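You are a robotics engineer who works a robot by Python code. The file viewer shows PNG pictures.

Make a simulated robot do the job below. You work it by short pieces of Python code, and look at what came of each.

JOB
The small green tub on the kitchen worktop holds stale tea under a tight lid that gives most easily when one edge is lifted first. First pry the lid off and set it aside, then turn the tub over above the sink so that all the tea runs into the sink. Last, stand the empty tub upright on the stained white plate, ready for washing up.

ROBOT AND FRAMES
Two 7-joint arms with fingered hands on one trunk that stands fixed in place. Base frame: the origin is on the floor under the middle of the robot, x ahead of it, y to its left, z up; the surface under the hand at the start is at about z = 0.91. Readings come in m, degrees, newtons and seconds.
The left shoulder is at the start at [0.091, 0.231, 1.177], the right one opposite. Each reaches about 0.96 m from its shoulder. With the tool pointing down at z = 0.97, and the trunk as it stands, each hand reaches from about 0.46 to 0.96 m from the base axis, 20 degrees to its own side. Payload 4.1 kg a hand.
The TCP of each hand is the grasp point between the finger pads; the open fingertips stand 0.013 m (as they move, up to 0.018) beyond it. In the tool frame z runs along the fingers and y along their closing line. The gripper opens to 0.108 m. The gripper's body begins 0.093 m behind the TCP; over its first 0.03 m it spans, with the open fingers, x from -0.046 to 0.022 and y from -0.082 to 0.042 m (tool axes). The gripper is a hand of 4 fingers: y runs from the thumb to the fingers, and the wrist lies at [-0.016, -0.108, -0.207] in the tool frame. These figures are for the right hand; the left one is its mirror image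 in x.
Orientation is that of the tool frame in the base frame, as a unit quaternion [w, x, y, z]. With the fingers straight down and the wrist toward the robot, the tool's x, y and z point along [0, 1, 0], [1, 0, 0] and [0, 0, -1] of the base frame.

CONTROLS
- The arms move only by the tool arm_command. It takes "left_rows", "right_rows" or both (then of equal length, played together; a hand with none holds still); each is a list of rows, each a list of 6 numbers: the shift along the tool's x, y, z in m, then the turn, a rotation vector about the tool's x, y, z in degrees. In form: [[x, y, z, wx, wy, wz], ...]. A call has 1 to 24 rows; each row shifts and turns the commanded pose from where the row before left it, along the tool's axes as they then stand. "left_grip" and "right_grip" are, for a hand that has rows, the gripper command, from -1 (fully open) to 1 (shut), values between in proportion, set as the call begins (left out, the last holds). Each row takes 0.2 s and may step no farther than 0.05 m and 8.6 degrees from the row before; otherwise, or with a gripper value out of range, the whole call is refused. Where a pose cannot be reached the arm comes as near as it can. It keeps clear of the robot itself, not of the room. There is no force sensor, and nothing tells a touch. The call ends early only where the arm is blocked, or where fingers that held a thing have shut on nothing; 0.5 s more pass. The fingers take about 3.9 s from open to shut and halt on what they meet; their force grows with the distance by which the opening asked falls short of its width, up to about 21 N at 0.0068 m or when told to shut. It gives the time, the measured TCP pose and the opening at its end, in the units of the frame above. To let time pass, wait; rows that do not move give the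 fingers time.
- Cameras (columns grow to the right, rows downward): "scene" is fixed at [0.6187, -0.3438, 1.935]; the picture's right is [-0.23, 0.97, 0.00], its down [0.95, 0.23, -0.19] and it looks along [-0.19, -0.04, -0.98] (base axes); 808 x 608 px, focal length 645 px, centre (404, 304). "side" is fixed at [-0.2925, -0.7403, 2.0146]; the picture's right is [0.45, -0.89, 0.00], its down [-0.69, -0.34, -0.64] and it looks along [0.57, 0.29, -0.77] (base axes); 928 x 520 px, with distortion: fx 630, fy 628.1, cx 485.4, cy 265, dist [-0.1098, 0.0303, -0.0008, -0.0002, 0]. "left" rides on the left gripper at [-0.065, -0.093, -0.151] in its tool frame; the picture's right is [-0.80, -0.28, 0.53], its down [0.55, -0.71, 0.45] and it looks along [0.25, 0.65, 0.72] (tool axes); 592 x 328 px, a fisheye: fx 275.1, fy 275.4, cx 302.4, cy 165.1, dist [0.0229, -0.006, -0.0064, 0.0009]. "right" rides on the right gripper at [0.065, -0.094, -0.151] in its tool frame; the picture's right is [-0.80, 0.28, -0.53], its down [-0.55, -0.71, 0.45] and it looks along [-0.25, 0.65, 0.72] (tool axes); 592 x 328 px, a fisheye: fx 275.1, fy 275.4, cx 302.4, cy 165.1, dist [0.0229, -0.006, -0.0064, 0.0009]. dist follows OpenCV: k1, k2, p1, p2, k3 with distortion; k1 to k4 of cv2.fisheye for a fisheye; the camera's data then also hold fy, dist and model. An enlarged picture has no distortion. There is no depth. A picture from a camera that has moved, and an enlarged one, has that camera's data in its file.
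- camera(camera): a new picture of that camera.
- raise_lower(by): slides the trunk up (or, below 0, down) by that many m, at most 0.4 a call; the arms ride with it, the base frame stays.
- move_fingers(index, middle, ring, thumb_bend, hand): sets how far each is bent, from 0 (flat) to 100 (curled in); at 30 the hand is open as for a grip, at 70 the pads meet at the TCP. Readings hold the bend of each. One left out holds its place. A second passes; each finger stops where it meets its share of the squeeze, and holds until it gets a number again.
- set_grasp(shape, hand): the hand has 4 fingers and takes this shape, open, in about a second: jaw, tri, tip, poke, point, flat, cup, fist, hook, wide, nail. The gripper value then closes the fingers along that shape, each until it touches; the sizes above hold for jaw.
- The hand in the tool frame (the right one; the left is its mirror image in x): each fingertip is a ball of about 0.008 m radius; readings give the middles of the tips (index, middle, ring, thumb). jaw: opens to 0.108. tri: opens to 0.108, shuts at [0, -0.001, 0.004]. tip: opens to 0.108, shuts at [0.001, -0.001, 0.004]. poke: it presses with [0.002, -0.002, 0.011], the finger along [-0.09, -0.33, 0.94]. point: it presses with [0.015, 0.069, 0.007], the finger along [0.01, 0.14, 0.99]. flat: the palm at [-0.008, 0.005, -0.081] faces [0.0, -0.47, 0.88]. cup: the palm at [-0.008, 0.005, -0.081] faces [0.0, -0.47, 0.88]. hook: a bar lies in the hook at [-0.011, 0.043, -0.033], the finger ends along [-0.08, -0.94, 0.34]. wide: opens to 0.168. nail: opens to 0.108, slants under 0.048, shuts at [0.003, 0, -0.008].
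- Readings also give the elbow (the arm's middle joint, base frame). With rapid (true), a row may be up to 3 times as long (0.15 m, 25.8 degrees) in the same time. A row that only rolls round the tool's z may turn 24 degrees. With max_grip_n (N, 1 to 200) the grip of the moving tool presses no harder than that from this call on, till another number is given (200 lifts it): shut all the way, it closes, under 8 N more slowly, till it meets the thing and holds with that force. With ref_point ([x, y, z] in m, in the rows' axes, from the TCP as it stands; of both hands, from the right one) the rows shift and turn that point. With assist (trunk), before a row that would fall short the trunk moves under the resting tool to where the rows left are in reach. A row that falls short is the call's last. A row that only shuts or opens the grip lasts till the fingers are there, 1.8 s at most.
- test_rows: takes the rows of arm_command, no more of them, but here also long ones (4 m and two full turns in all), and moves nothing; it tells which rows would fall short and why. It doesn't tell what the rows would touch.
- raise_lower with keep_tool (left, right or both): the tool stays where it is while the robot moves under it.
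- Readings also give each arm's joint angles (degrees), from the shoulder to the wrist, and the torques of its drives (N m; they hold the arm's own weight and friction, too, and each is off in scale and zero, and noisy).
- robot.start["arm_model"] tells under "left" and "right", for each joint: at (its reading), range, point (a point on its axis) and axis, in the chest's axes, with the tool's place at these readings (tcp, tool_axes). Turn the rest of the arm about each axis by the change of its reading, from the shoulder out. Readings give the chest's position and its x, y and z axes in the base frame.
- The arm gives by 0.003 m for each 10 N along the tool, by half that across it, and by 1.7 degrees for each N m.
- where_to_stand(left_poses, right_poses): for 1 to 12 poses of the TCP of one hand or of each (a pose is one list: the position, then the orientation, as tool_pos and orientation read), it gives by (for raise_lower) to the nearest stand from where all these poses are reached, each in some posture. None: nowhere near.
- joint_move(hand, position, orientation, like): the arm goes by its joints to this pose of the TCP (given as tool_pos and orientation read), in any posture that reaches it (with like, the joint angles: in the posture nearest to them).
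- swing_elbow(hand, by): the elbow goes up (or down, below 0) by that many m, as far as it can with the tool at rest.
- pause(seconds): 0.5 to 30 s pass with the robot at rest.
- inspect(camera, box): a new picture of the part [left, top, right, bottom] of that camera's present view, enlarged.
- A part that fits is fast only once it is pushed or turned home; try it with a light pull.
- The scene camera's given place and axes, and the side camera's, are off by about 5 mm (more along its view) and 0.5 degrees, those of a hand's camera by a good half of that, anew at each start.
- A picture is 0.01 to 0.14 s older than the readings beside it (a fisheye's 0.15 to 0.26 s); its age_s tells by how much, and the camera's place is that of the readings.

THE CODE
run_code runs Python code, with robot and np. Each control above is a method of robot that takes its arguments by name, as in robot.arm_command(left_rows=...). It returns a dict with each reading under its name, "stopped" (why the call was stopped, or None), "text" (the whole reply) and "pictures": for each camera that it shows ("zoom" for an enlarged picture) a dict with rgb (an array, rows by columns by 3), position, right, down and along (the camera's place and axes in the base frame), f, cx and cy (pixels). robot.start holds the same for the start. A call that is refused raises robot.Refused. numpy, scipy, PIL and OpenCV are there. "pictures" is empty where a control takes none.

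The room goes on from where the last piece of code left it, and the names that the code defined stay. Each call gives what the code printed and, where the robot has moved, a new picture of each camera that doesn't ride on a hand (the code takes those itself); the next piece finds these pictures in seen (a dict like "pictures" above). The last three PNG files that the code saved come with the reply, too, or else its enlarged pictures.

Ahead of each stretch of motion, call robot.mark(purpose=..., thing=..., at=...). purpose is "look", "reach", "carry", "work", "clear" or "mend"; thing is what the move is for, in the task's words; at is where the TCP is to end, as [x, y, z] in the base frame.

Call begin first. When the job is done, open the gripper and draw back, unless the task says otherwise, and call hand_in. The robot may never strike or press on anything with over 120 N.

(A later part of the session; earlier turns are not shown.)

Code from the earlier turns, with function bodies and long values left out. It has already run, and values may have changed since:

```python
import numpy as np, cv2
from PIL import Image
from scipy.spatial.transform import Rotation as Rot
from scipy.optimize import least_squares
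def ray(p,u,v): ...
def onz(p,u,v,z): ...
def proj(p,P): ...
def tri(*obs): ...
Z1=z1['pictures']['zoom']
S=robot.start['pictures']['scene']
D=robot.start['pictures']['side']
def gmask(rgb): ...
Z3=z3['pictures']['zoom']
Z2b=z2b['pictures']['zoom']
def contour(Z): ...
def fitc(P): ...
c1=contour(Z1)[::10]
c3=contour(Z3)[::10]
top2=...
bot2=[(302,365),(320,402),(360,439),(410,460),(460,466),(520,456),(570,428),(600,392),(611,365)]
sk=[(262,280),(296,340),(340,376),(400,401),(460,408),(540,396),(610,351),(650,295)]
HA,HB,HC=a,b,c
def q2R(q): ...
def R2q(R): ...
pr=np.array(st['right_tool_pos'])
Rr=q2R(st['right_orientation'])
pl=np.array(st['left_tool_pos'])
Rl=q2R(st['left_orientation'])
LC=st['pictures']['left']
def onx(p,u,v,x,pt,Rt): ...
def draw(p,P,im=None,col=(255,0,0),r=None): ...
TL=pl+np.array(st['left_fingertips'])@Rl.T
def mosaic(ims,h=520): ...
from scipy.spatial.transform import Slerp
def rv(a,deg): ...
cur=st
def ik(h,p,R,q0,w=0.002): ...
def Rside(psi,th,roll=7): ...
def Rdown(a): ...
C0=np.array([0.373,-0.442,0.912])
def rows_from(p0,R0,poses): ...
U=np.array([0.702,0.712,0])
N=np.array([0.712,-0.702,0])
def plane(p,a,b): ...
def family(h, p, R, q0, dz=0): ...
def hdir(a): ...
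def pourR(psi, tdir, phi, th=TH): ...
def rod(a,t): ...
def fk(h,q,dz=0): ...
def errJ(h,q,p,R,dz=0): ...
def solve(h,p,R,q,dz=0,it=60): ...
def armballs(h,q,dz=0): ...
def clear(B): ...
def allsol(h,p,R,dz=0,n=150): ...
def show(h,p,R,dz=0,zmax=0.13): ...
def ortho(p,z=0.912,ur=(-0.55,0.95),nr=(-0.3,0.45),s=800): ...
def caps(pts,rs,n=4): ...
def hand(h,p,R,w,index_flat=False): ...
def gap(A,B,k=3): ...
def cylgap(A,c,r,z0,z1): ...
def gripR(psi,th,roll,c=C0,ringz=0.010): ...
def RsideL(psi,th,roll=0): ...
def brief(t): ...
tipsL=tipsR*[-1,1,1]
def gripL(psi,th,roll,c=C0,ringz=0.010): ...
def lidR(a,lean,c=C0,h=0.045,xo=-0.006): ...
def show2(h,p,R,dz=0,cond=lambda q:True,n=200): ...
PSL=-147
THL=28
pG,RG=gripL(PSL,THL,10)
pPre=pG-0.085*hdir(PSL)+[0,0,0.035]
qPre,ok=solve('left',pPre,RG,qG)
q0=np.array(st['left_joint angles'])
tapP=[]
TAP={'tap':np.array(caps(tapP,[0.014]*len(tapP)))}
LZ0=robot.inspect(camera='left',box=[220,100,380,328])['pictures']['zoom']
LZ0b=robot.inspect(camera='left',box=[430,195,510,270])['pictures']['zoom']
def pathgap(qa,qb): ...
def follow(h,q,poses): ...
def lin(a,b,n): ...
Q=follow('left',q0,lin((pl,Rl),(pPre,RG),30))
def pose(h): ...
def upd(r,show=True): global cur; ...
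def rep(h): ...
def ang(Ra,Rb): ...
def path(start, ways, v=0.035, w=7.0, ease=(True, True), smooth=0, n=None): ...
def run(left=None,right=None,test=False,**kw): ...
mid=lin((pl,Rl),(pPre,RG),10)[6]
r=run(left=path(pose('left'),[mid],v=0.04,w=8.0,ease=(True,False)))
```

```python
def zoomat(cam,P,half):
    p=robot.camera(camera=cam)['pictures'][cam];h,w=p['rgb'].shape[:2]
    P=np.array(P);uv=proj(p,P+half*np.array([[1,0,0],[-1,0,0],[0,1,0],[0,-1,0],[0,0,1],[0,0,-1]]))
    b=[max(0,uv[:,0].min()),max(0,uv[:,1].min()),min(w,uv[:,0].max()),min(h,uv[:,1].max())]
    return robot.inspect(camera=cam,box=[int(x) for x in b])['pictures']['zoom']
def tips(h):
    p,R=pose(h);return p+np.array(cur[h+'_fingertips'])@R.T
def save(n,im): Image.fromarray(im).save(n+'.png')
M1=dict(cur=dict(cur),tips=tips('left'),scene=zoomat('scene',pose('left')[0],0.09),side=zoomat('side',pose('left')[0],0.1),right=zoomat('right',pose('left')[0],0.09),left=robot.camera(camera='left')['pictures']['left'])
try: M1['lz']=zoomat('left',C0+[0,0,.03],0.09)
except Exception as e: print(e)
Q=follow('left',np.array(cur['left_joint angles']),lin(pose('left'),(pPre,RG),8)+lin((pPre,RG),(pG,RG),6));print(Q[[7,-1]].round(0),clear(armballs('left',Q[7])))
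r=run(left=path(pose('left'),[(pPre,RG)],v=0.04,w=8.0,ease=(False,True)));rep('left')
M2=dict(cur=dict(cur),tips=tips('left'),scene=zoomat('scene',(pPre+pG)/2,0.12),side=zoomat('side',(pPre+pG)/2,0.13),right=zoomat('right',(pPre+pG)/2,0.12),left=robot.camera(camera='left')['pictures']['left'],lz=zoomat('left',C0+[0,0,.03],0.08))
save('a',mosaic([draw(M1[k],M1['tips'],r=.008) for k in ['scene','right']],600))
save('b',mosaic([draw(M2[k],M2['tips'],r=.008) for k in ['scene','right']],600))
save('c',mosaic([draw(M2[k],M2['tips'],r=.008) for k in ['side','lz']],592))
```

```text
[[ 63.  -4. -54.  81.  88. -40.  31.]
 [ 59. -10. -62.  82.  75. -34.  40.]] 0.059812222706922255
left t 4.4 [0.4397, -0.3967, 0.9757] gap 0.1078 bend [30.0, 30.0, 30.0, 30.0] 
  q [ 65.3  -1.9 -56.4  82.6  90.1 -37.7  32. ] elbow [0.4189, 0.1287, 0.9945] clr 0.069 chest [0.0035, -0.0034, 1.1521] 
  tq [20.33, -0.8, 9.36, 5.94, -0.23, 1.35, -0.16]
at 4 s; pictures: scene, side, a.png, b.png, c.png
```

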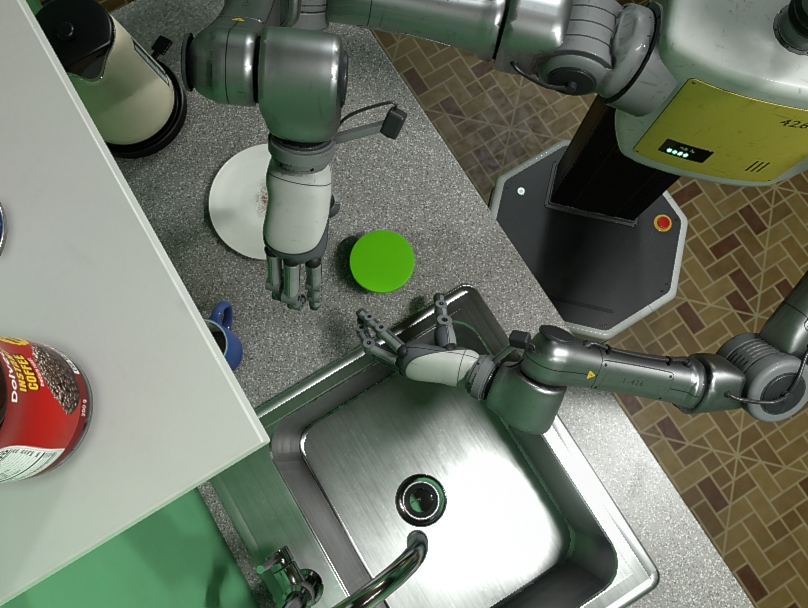

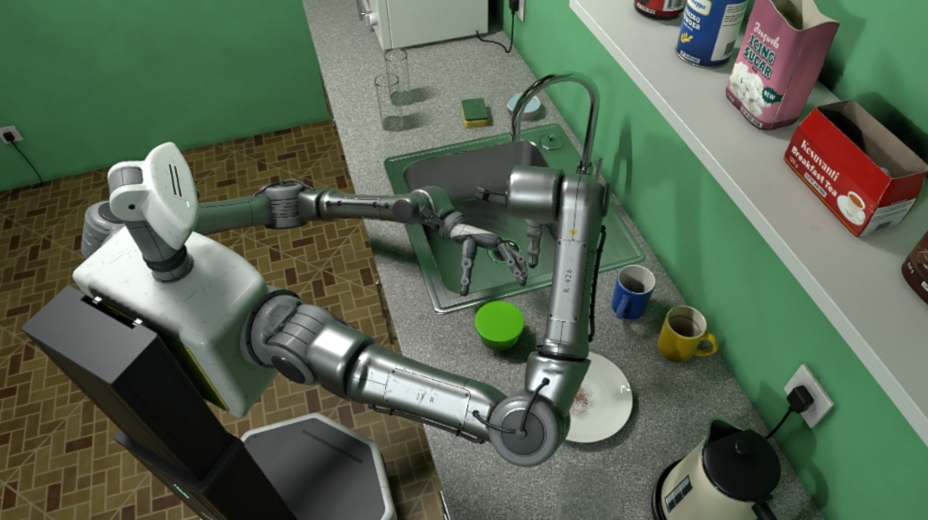

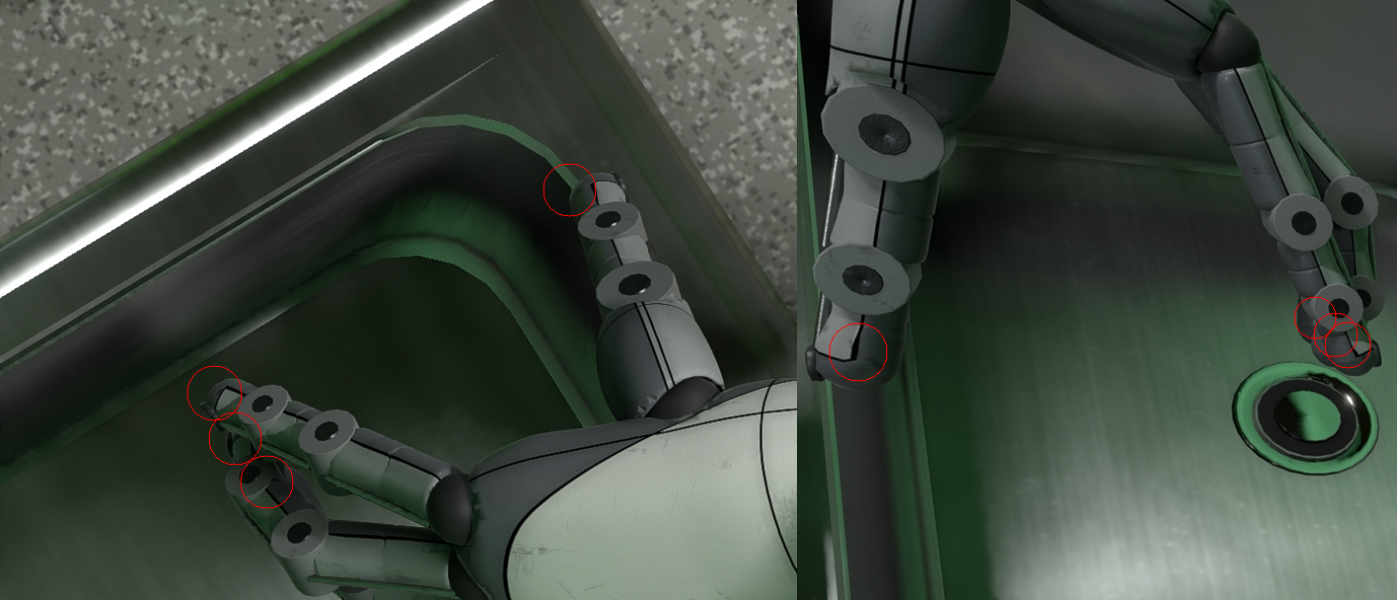

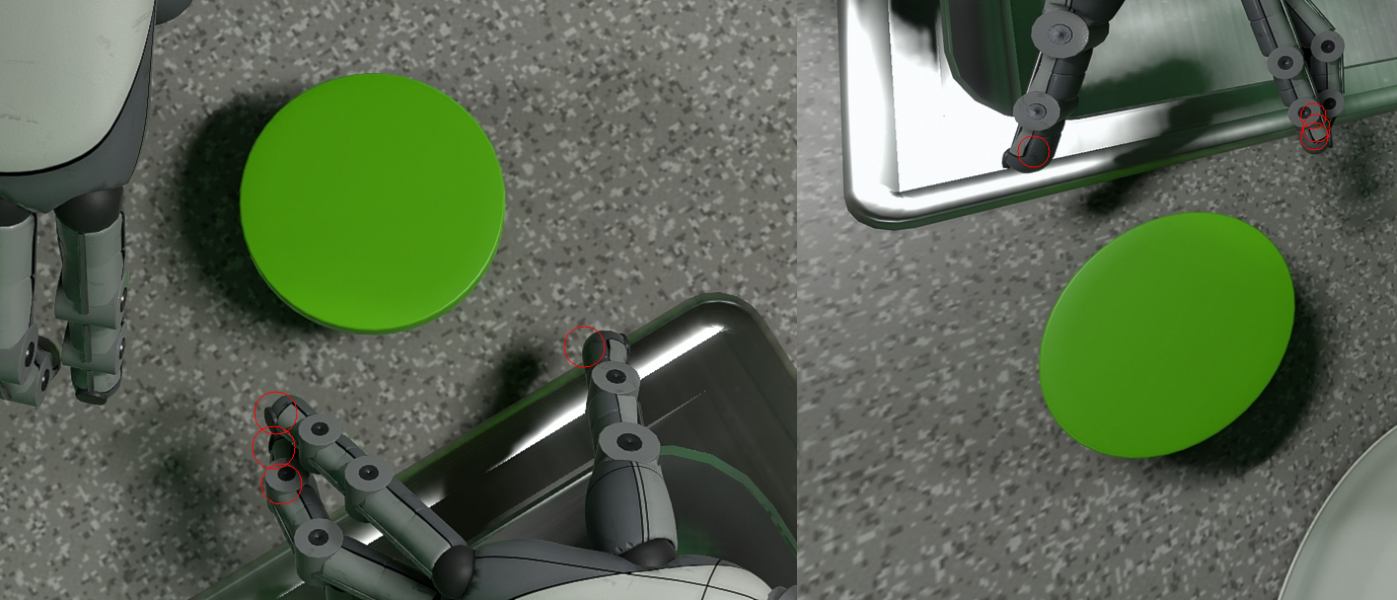

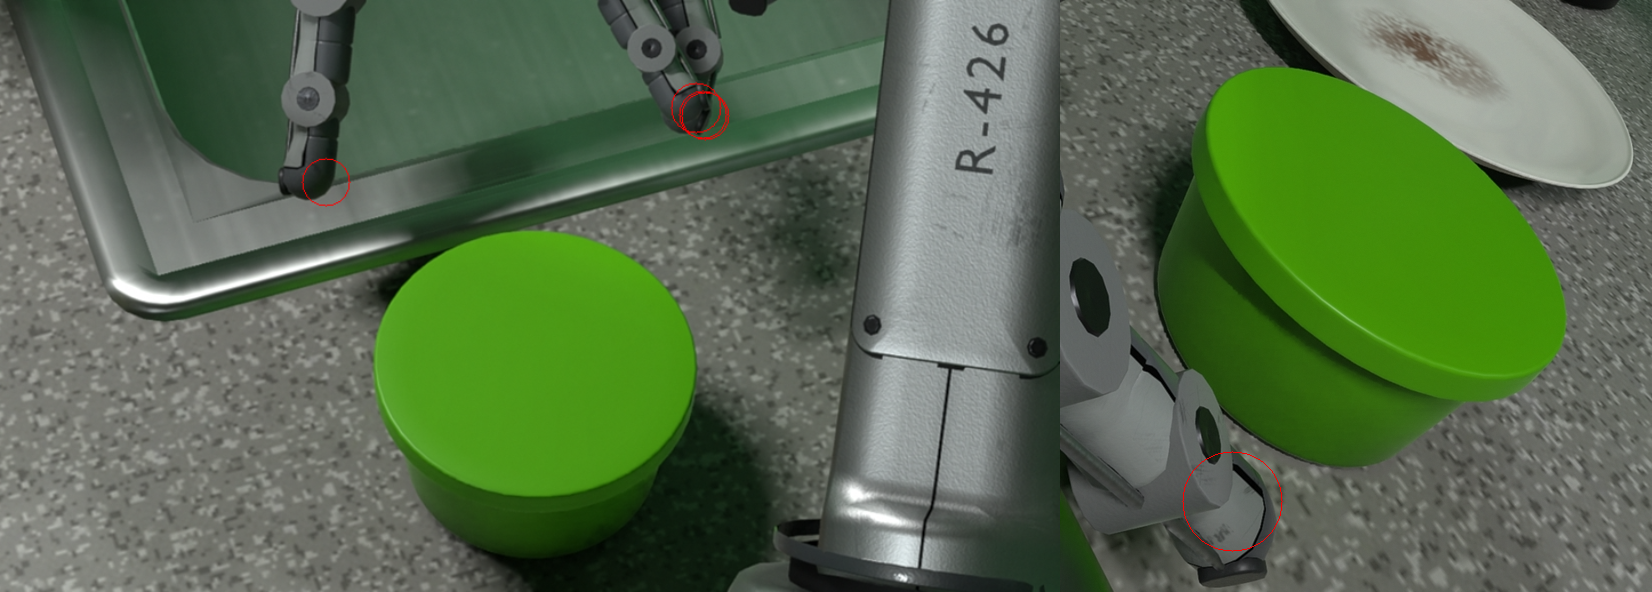

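```python
def orth2(p,c,half,s=2500,z=0.912):
    xx,yy=np.meshgrid(np.arange(-half,half,1/s),np.arange(-half,half,1/s))
    P=np.stack([c[0]+xx,c[1]+yy,np.full_like(xx,z)],-1)
    Cc=(P-p['position']);d=Cc@p['along']
    u=p['cx']+p['f']*(Cc@p['right'])/d;v=p['cy']+p['f']*(Cc@p['down'])/d
    return cv2.remap(cv2.cvtColor(p['rgb'],cv2.COLOR_RGB2GRAY),u.astype(np.float32),v.astype(np.float32),cv2.INTER_LINEAR),P
def hp(g): 
    g=g.astype(np.float32);return cv2.GaussianBlur(g,(0,0),1.2)-cv2.GaussianBlur(g,(0,0),6)
def speck(pa,pb,c=C0,half=0.16):
    A,P=orth2(pa,c,half);B,_=orth2(pb,c,half);a,b=hp(A),hp(B);out=[]
    for i in range(70,len(A)-70,35):
        for j in range(70,len(A)-70,35):
            if A[i-25:i+25,j-25:j+25].min()==0 or a[i-25:i+25,j-25:j+25].std()<2: continue
            m=cv2.matchTemplate(b[i-65:i+65,j-65:j+65],a[i-25:i+25,j-25:j+25],cv2.TM_CCOEFF_NORMED)
            _,mx,_,(x,y)=cv2.minMaxLoc(m);m2=m.copy();cv2.circle(m2,(x,y),7,0,-1)
            if mx>0.6 and m2.max()<mx-0.25: out.append((proj(pa,P[i,j])[0],proj(pb,P[i+y-40,j+x-40])[0],(x-40,y-40)))
    if out:
        md=np.median([o[2] for o in out],0);out=[o for o in out if np.abs(o[2]-md).max()<9];print(len(out),md/2.5)
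    return out
SP=[(('scene',M2['scene']),(n,p),speck(M2['scene'],p)) for n,p in [('side',M2['side']),('right',M2['right']),('left',M2['lz']),('left',M1['lz'])]]
sa=lambda u,v:(u*608/600,v*608/600);ra=lambda u,v:((u-797)*592/600,v*592/600);da_=lambda u,v:(u*518/592,v*518/592);la=lambda u,v:(u-1060,v);idn=lambda u,v:(u,v)
def ps_of(c,h='left'):return np.array(c[h+'_tool_pos']),q2R(c[h+'_orientation'])
OBS=[('scene',M1['scene'],ps_of(M1['cur']),sa,dict(t3=(594,196),IP=(608,219),MCP=(634,285),DIP=(262,404),PIP=(328,431),mPIP=(298,533))),
('right',M1['right'],ps_of(M1['cur']),ra,dict(t3=(856,357),IP=(862,280),MCP=(884,134),DIP=(1338,308),PIP=(1304,223),mPIP=(1351,203),t0=(1352,352))),
('scene',M2['scene'],ps_of(M2['cur']),sa,dict(t3=(603,350),IP=(616,377),MCP=(629,442),DIP=(319,429),PIP=(368,473),mPIP=(317,537),t0=(288,414))),
('right',M2['right'],ps_of(M2['cur']),ra,dict(t3=(1028,153),IP=(1037,111),MCP=(1060,34),DIP=(1305,113),PIP=(1285,63),mPIP=(1328,47),t0=(1317,139))),
('side',M2['side'],ps_of(M2['cur']),da_,dict(t3=(311,177),IP=(308,98),DIP=(651,48),t0=(688,110))),
('left',M2['lz'],ps_of(M2['cur']),la,dict(MCP=(1089,297),IP=(1208,435))),
('side',HB,(pl,Rl),idn,dict(MCP=(459,268),IP=(440,338),PIP=(565,207),DIP=(573,243))),
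('left',LZ0,(pl,Rl),idn,dict(MCP=(273,380),IP=(350,467),PIP=(242,85),DIP=(283,118),t0=(284,134),t1=(243,163),t2=(199,183)))]
FN=['IP','MCP','DIP','PIP','mPIP'];F0=np.array([[-.003,-.06,-.02],[-.005,-.047,-.05],[-.018,.06,-.012],[-.019,.05,-.035],[0,.066,-.037]])
CN=['scene','side','right','left'];SG=np.array([[.005,.005,.008,.5,.5,.5]]*2+[[.003,.003,.004,.3,.3,.3]]*2)
def corr(p,e):
    A=np.c_[p['right'],p['down'],p['along']];B=A@Rot.from_rotvec(np.radians(e[3:])).as_matrix()
    return {**p,'position':p['position']+A@e[:3],'right':B[:,0],'down':B[:,1],'along':B[:,2]}
def rays(p,uv):
    uv=np.atleast_2d(np.array(uv,float));d=np.outer((uv[:,0]-p['cx'])/p['f'],p['right'])+np.outer((uv[:,1]-p['cy'])/p['f'],p['down'])+p['along']
    return d/np.linalg.norm(d,axis=1)[:,None]
def onzv(p,uv,z):
    d=rays(p,uv);return p['position']+d*((z-p['position'][2])/d[:,2])[:,None]
cl=contour(M2['lz'])
ltop=np.array([c for c in cl[::12] if c[0]>190 and c[1]<300])
lbase=[la(*x) for x in [(1157,285),(1165,328),(1235,418),(1290,453),(1345,466),(1380,462)]]
lskirt=[la(*x) for x in [(1194,170),(1220,232),(1280,305),(1360,367),(1430,396),(1480,401),(1515,394)]]
CIRC=[('scene',Z1,c1[c1[:,1]<300][::4],0),('right',Z3,c3[::6],0),('side',Z2b,top2[:8],0),('left',M2['lz'],ltop[::3],0),('left',M2['lz'],lskirt,1),('side',Z2b,sk,1),('left',M2['lz'],lbase,2),('side',Z2b,bot2[1:-1],2)]
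tl=np.array(cur['left_fingertips'])
def res(x):
    E=dict(zip(CN,x[:24].reshape(4,6)*SG));F=dict(zip(FN,F0+x[24:39].reshape(5,3)*.01));F.update({'t%d'%i:tl[i] for i in range(4)})
    T=T0+x[39:]*.01;o=[x[:24],x[24:39]]
    for n,p,(pt,Rt),f,ob in OBS:
        pc=corr(p,E[n])
        for k,uv in ob.items(): o.append(np.cross(pt+Rt@F[k]-pc['position'],rays(pc,f(*uv))[0])/(.0012 if k[0]=='t' else .0006))
    for n,p,uv,k in CIRC:
        P=onzv(corr(p,E[n]),uv,T[2+k]);o.append((np.linalg.norm(P[:,:2]-T[:2],axis=1)-T[5+(k==2)])/.001)
    for (na,pa),(nb,pb),m in SP:
        if m:o.append(((onzv(corr(pa,E[na]),[k[0] for k in m],T[4])-onzv(corr(pb,E[nb]),[k[1] for k in m],T[4]))[:,:2]).ravel()/(.0003*np.sqrt(len(m))))
    return np.concatenate(o)
T0=np.array([.373,-.442,.963,.953,.912,.05,.0405])
sol=least_squares(res,np.zeros(46));cov=np.linalg.inv(sol.jac.T@sol.jac)
print('cx cy ztop zskirt zbase rlid rbase',(T0+sol.x[39:]*.01).round(4),(np.sqrt(np.diag(cov))[39:]*.01).round(4),np.sqrt(np.mean(sol.fun**2)),np.abs(sol.fun).max())
EC=dict(zip(CN,sol.x[:24].reshape(4,6)*SG));print({k:v.round(4) for k,v in EC.items()});print((F0+sol.x[24:39].reshape(5,3)*.01).round(4))
TT=T0+sol.x[39:]*.01
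pc=corr(M2['lz'],EC['left'])
for uv in [(1192,182),(1175,220),(1162,252),(1457,403),(1430,427),(1400,452)]:
    d=rays(pc,la(*uv))[0];o=pc['position'];s=(TT[:2]-o[:2])@d[:2]/(d[:2]@d[:2]);P=o+s*d;print('wall r %.4f z %.4f'%(np.linalg.norm(P[:2]-TT[:2]),P[2]))
```

```text
62 [-1. -2.]
102 [-2.8 -8.8]
11 [ 0.8 -0.8]
56 [ 1.2 -5.6]
cx cy ztop zskirt zbase rlid rbase [ 0.3743 -0.4438  0.96    0.9542  0.9085  0.0504  0.0387] [0.0004 0.0005 0.0006 0.0007 0.0007 0.0002 0.0003] 0.5013422458022337 7.092415763804739
{'scene': array([-0.0034, -0.0077,  0.0095, -0.3892, -0.1716, -0.2364]), 'side': array([ 0.004 , -0.001 ,  0.0027, -0.1662,  0.0627,  0.062 ]), 'right': array([-1.800e-03, -4.000e-04,  7.000e-04,  4.159e-01,  1.446e-01,
        1.220e-02]), 'left': array([ 0.0016, -0.0046, -0.0021, -0.5699, -0.4218,  0.3411])}
[[-0.0046 -0.0561 -0.0203]
 [-0.0121 -0.0459 -0.0554]
 [-0.0164  0.0547 -0.0125]
 [-0.0183  0.0458 -0.039 ]
 [ 0.0012  0.0676 -0.0448]]
wall r 0.0429 z 0.9335
wall r 0.0415 z 0.9192
wall r 0.0400 z 0.9068
wall r 0.0422 z 0.9324
wall r 0.0414 z 0.9211
wall r 0.0403 z 0.9083
at 4 s; pictures: none, as the robot has not moved
```

```python
ltop=[la(*x) for x in [(1213,93),(1240,72),(1275,68),(1330,78),(1400,110),(1470,160),(1530,228),(1560,285),(1440,368),(1350,325),(1280,262),(1225,178)]]
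CIRC[3]=('left',M2['lz'],ltop,0)
sol=least_squares(res,np.zeros(46),loss='soft_l1',f_scale=1.5)
TT=T0+sol.x[39:]*.01;EC=dict(zip(CN,sol.x[:24].reshape(4,6)*SG))
print(TT.round(4),np.sqrt(np.mean(sol.fun**2)),np.abs(sol.fun).max());print({k:v.round(4) for k,v in EC.items()});print((F0+sol.x[24:39].reshape(5,3)*.01).round(4))
for n,p,uv,k in CIRC:
    P=onzv(corr(p,EC[n]),uv,TT[2+k]);print(n,k,((np.linalg.norm(P[:,:2]-TT[:2],axis=1)-TT[5+(k==2)])*1000).round(1)[:14])
def circ(c,r,z,n=60):
    t=np.linspace(0,2*np.pi,n,endpoint=False);return np.c_[c[0]+r*np.cos(t),c[1]+r*np.sin(t),np.full(n,z)]
pc=corr(M2['lz'],EC['left'])
mod=np.r_[circ(TT,TT[5],TT[2]),circ(TT,TT[5],TT[3]),circ(TT,TT[6],TT[4])]
save('a',mosaic([draw(pc,mod),draw(corr(M1['lz'],EC['left']),mod)],800))
for uv in [(1192,182),(1175,220),(1162,252),(1457,403),(1430,427),(1400,452)]:
    d=rays(pc,la(*uv))[0];o=pc['position'];s=(TT[:2]-o[:2])@d[:2]/(d[:2]@d[:2]);P=o+s*d;print('wall r %.4f z %.4f'%(np.linalg.norm(P[:2]-TT[:2]),P[2]))
```

```text
[ 0.3737 -0.4445  0.9606  0.9527  0.9083  0.0499  0.0389] 0.4122292672405768 4.149197884920145
{'scene': array([-0.0019, -0.0048,  0.0084, -0.2142, -0.2918, -0.2438]), 'side': array([ 0.0021,  0.0012,  0.001 , -0.0962,  0.1596, -0.0172]), 'right': array([-1.500e-03, -2.000e-04,  6.000e-04,  4.141e-01,  1.616e-01,
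       -5.780e-02]), 'left': array([ 0.0006, -0.0034, -0.0025, -0.2646, -0.2142,  0.2664])}
[[-0.0038 -0.056  -0.0196]
 [-0.0111 -0.0458 -0.0548]
 [-0.016   0.0553 -0.0123]
 [-0.0177  0.0462 -0.0386]
 [ 0.0018  0.068  -0.0443]]
scene 0 [ 0.1 -0.1 -0.1 -0.  -0.  -0.1 -0.2  0.1  0.3  0.2  0.3  0.2  0.2 -0. ]
right 0 [-0.3 -0.3 -0.5 -0.4 -0.   0.1  0.3  0.5  0.3  0.4  0.2  0.   0.1 -0.1]
side 0 [-0.1 -0.6  0.5  0.9  0.6  0.8 -0.3  0.2]
left 0 [ 0.6  0.8  0.2 -0.3 -0.8 -0.4 -0.6 -0.   0.1  0.3 -1.  -2.2]
left 1 [-0.2 -0.6 -0.5  0.5  0.6  0.4  0.7]
side 1 [-0.3 -0.1 -0.   0.  -0.1  0.2 -0.5 -0.2]
left 2 [ 0.8  0.6 -0.7 -0.5 -0.2  0.5]
side 2 [ 0.1 -0.3 -0.7 -0.7 -0.2  0.4  1. ]
wall r 0.0433 z 0.9331
wall r 0.0419 z 0.9188
wall r 0.0403 z 0.9064
wall r 0.0422 z 0.9318
wall r 0.0414 z 0.9205
wall r 0.0402 z 0.9077
at 4 s; pictures: a.png
```

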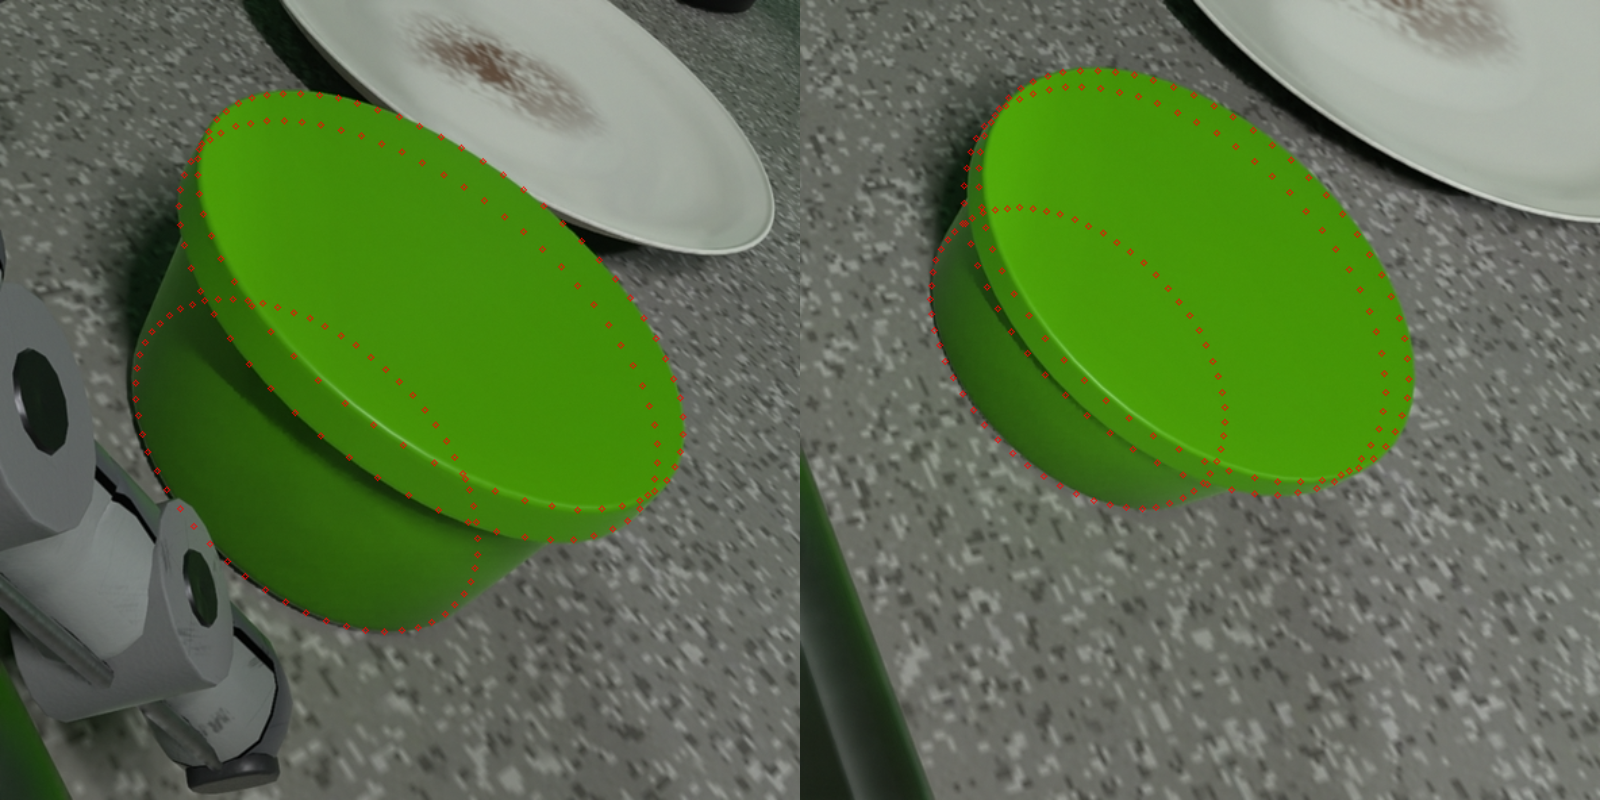

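```python
C1=np.array([TT[0],TT[1],TT[4]])
def hand(h,p,R,w,index_flat=False):
    k=w-0.061;parts={}
    parts['index']=caps([(.015,.11,-.025),(.011,.068,-.052),(.009,.024,-.078)],[.008,.01,.011]) if index_flat else caps([(.009,w,.004),(.009,.055+k*.8,-.012),(.009,.046+k*.45,-.039),(.009,.024,-.078)],[.008,.009,.01,.011])
    parts['middle']=caps([(-.01,w,.004),(-.011,.067+k*.8,-.014),(-.012,.068+k*.45,-.044),(-.012,.028,-.076)],[.008,.009,.01,.011])
    parts['ring']=caps([(-.028,w,0),(-.03,.06+k*.8,-.016),(-.033,.056+k*.45,-.044),(-.035,.022,-.08)],[.008,.009,.01,.011])
    parts['thumb']=caps([(-.006,-w,.002),(-.007,-.056-k*.8,-.02),(-.004,-.046-k*.4,-.055),(-.004,-.035-k*.2,-.082)],[.009,.011,.014,.018])
    parts['palm']=sum([caps([(x,.015,-.09),(x,-.02,-.118),(x*.6-.005,-.05,-.135)],[.016,.02,.025]) for x in (.005,-.012,-.03)],[])
    parts['wrist']=caps([(-.016,-.065,-.15),(-.016,-.108,-.207)],[.035,.052])
    parts['cam']=caps([(.0,-.082,-.17),(.065,-.094,-.155),(.068,-.101,-.159)],[.012,.018,.022])
    out={}
    for n,B in parts.items():
        B=np.array(B)
        if h=='left':B[:,0]*=-1
        out[n]=np.c_[p+B[:,:3]@R.T,B[:,3]]
    return out
pG,RG=gripL(PSL,THL,10,C1,0.0115)
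print(pG,(pG+tipsL@RG.T)[:,2],cylgap(hand('left',pG,RG,.05,True),C1,.05,TT[3],TT[2]))
pa=path(pose('left'),[(pG-0.03*hdir(PSL)+[0,0,0.009],RG),(pG+[0,0,0.0015],RG)],v=0.022,smooth=10)
print([cylgap(hand('left',p,R,.061,True),C1,.05,TT[3],TT[2])[0] for p,R in pa])
Q=follow('left',np.array(cur['left_joint angles']),pa);print(Q[-1].round(),clear(armballs('left',Q[-1])))
robot.mark(purpose='reach',thing='small green tub',at=list(map(float,pG)))
r=upd(robot.move_fingers(index=5,hand='left'));print(cur['left_fingertips'],cur['left_bend'])
r=run(left=pa);rep('left');print(tips('left').round(4),ang(pose('left')[1],RG))
def look3(P,half=0.09,cams=('scene','side','right','left'),pts=None):
    Z={c:corr(zoomat(c,P,half),EC[c]) for c in cams}
    ims=[]
    for c in cams:
        im=Z[c]['rgb'] if pts is None else draw(Z[c],pts)
        w=im.shape[1];h=im.shape[0];im=im[:,max(0,w//2-int(h*.58)):w//2+int(h*.58)]
        ims.append(((im/255)**0.75*255).astype(np.uint8))
    save('a',mosaic(ims[:2],600))
    if len(ims)>2:save('b',mosaic(ims[2:],600))
    return Z
M3=look3(C1+[0,0,.03],pts=tips('left'))
```

```text
[ 0.36929777 -0.44519341  0.9354751 ] [0.9503076  0.93378646 0.91981056 0.92047716] [(0.0002, 'thumb'), (0.0029, 'middle'), (0.0137, 'index')]
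[(0.0395, 'middle'), (0.0296, 'middle'), (0.0189, 'middle'), (0.0111, 'middle'), (0.0084, 'middle'), (0.0067, 'thumb'), (0.0037, 'thumb')]
[ 62.  -9. -64.  82.  78. -31.  41.] 0.03566653172045084
[[-0.0108, 0.0853, -0.0088], [0.0103, 0.0625, 0.0032], [0.0282, 0.0617, -0.0003], [0.006, -0.0609, 0.0021]] [15.0, 30.0, 30.0, 27.0]
left t 7.6 [0.3721, -0.445, 0.9364] gap 0.1496 bend [2.0, 30.0, 30.0, 22.0] 
  q [ 82.2  -2.2 -84.1  83.5  96.   -6.5  46.2] elbow [0.4394, 0.0958, 1.0791] clr 0.039 chest [0.0034, -0.0032, 1.1523] 
  tq [19.31, 1.08, 7.27, 2.93, -0.88, 0.39, -0.61]
[[ 0.436  -0.5175  0.9736]
 [ 0.4083 -0.4971  0.9364]
 [ 0.4188 -0.4921  0.9223]
 [ 0.3408 -0.395   0.92  ]] 0.35667420295259444
at 8 s; pictures: scene, side, a.png, b.png
```

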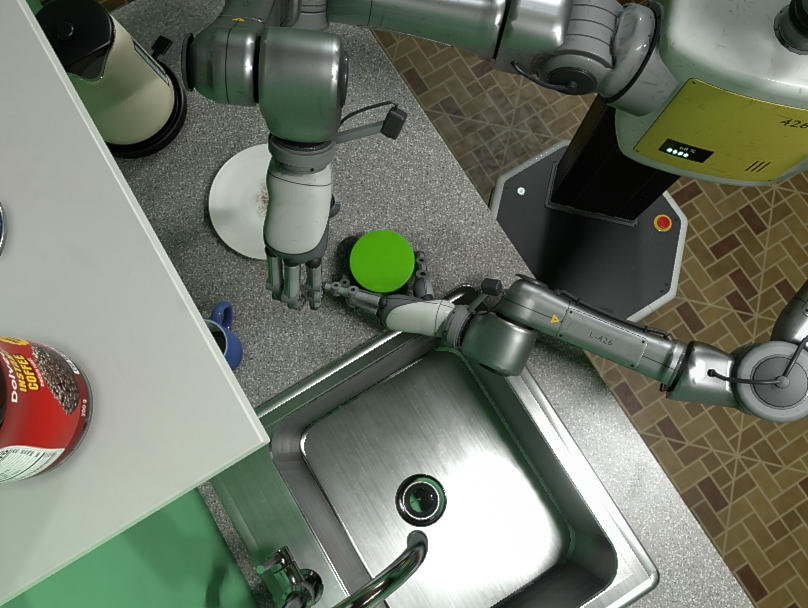

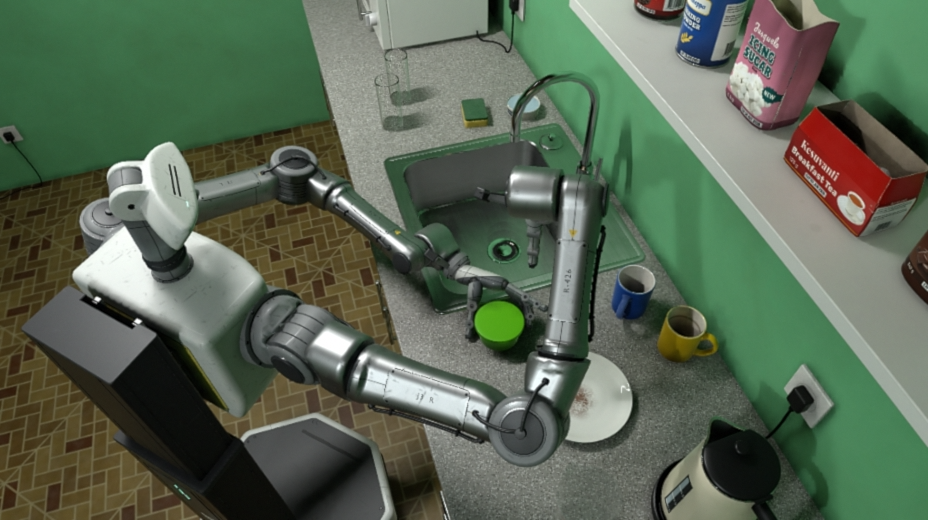

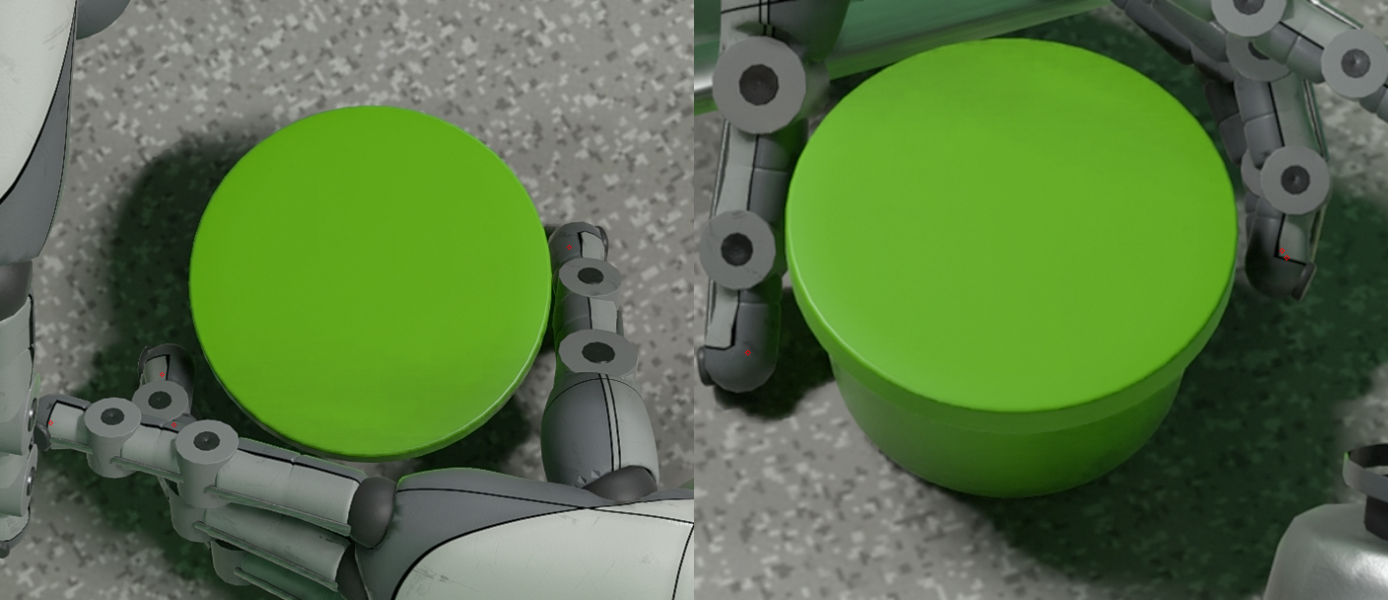

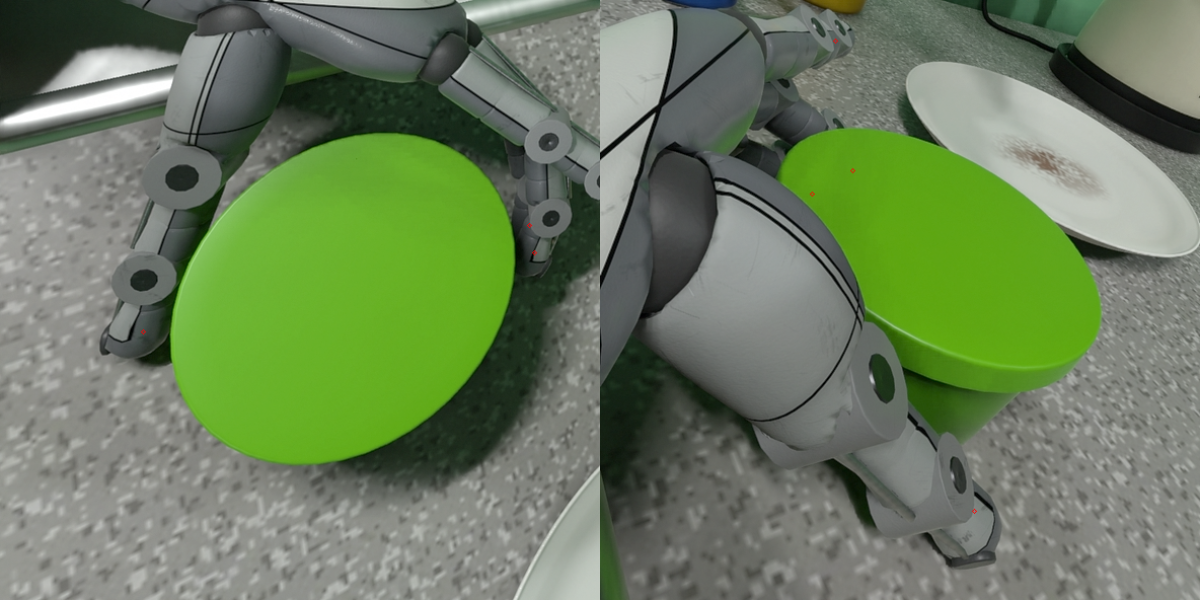

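```python
r=upd(robot.move_fingers(middle=70,ring=70,thumb_bend=70,hand='left'));print(r['text'].split('right_tool')[0])
def rel(P,c=None):
    c=C1 if c is None else c
    d=np.atleast_2d(P)-c;return np.c_[d@hdir(PSL),d@hdir(PSL+90),np.linalg.norm(d[:,:2],axis=1),d[:,2]].round(4)
print(rel(tips('left')))
lidmod=np.r_[circ(TT,TT[5],TT[2],24)]
M4=look3(C1+[0,0,.03],pts=np.r_[tips('left'),lidmod])
```

```text
t: 8.8
left_tool_pos: [0.3736, -0.447, 0.9369]
left_orientation: [0.22, 0.831, 0.198, -0.47]
left_finger_gap: 0.1452
left_shape: fingers
left_bend: [2.0, 46.0, 50.0, 37.0]
left_fingertips: [[-0.0117, 0.1005, -0.0221], [0.0078, 0.037, 0.0094], [0.0285, 0.034, 0.0029], [0.0074, -0.0566, 0.0016]]
left_joint angles: [82.0, -2.4, -84.1, 83.2, 95.7, -6.0, 45.9]
left_joint torques: [17.72, 2.7, 7.21, 2.38, -0.59, 0.04, -0.39]
left_elbow: [0.4389, 0.0989, 1.078]

[[-0.0126  0.0972  0.098   0.067 ]
 [ 0.0061  0.0405  0.0409  0.0241]
 [-0.0093  0.0402  0.0413  0.0086]
 [-0.0005 -0.0523  0.0523  0.0113]]
at 9 s; pictures: scene, side, a.png, b.png
```

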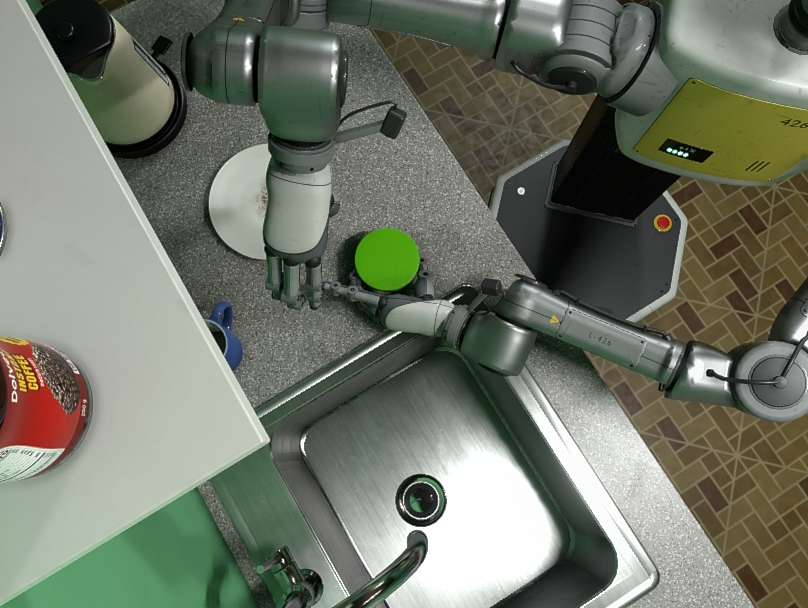

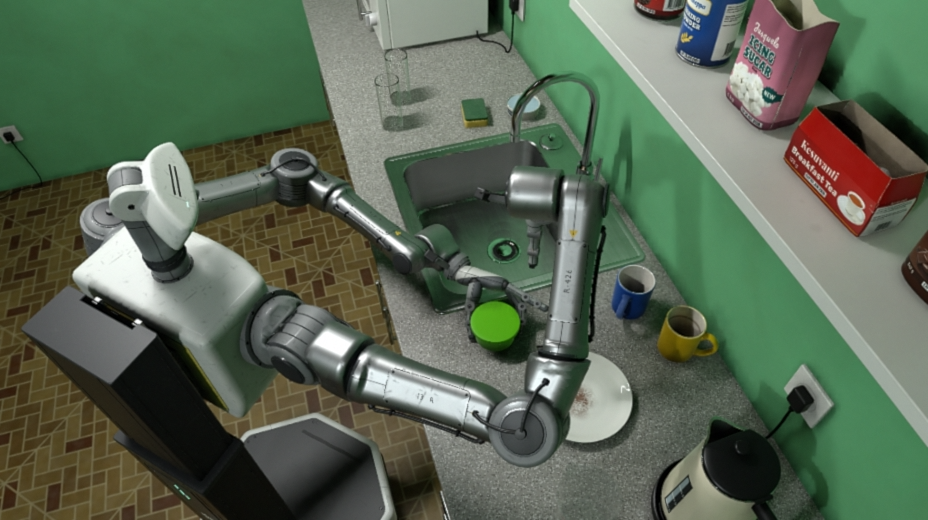

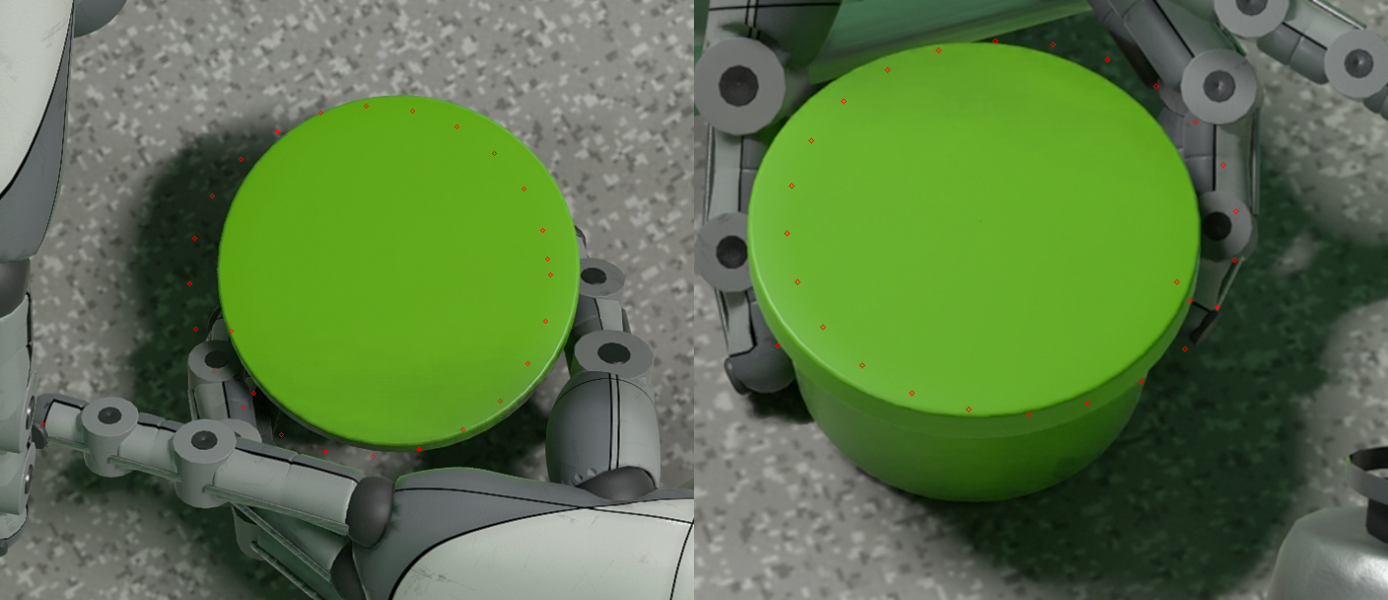

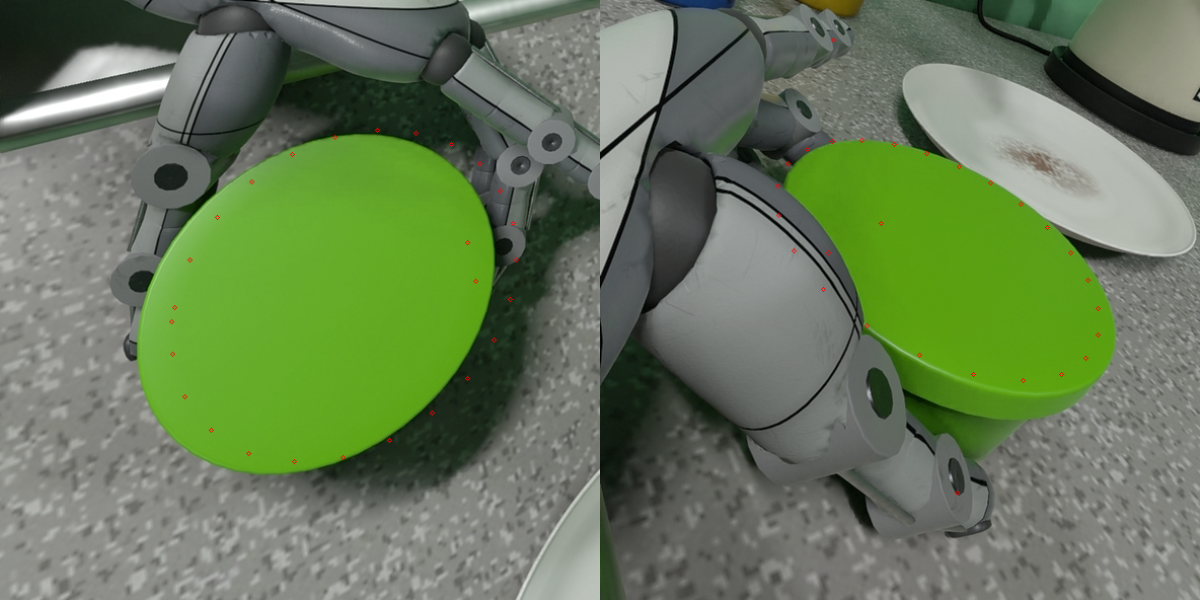

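```python
def lidfit(z=None):
    Z=corr(zoomat('scene',C1+[0,0,.05],0.075),EC['scene']);c=contour(Z)
    cy=c[:,1].mean();P=onzv(Z,c[c[:,1]<cy][::5],z or TT[2]);return fitc(P)
f=lidfit();print(f);C2=np.array([f[0],f[1],TT[4]]);print(rel(C2),rel(tips('left'),C2))
Z=corr(zoomat('right',C2+[0,0,.05],0.07),EC['right']);print(fitc(onzv(Z,contour(Z)[::5],TT[2])))
pm=C2-0.04*hdir(PSL)-0.035*hdir(PSL+90)+[0,0,0.045]
M5=look3(pm,0.035)
r=robot.camera(camera='left');print(r['text'][:500])
```

```text
[ 3.690e-01 -4.374e-01  4.990e-02  1.000e-04]
[[ 0.0001 -0.0085  0.0085  0.    ]] [[-0.0127  0.1057  0.1065  0.067 ]
 [ 0.006   0.049   0.0494  0.0241]
 [-0.0094  0.0488  0.0497  0.0086]
 [-0.0006 -0.0438  0.0438  0.0113]]
[ 3.687e-01 -4.385e-01  4.990e-02  1.000e-04]
taken
at 9 s; pictures: a.png, b.png
```

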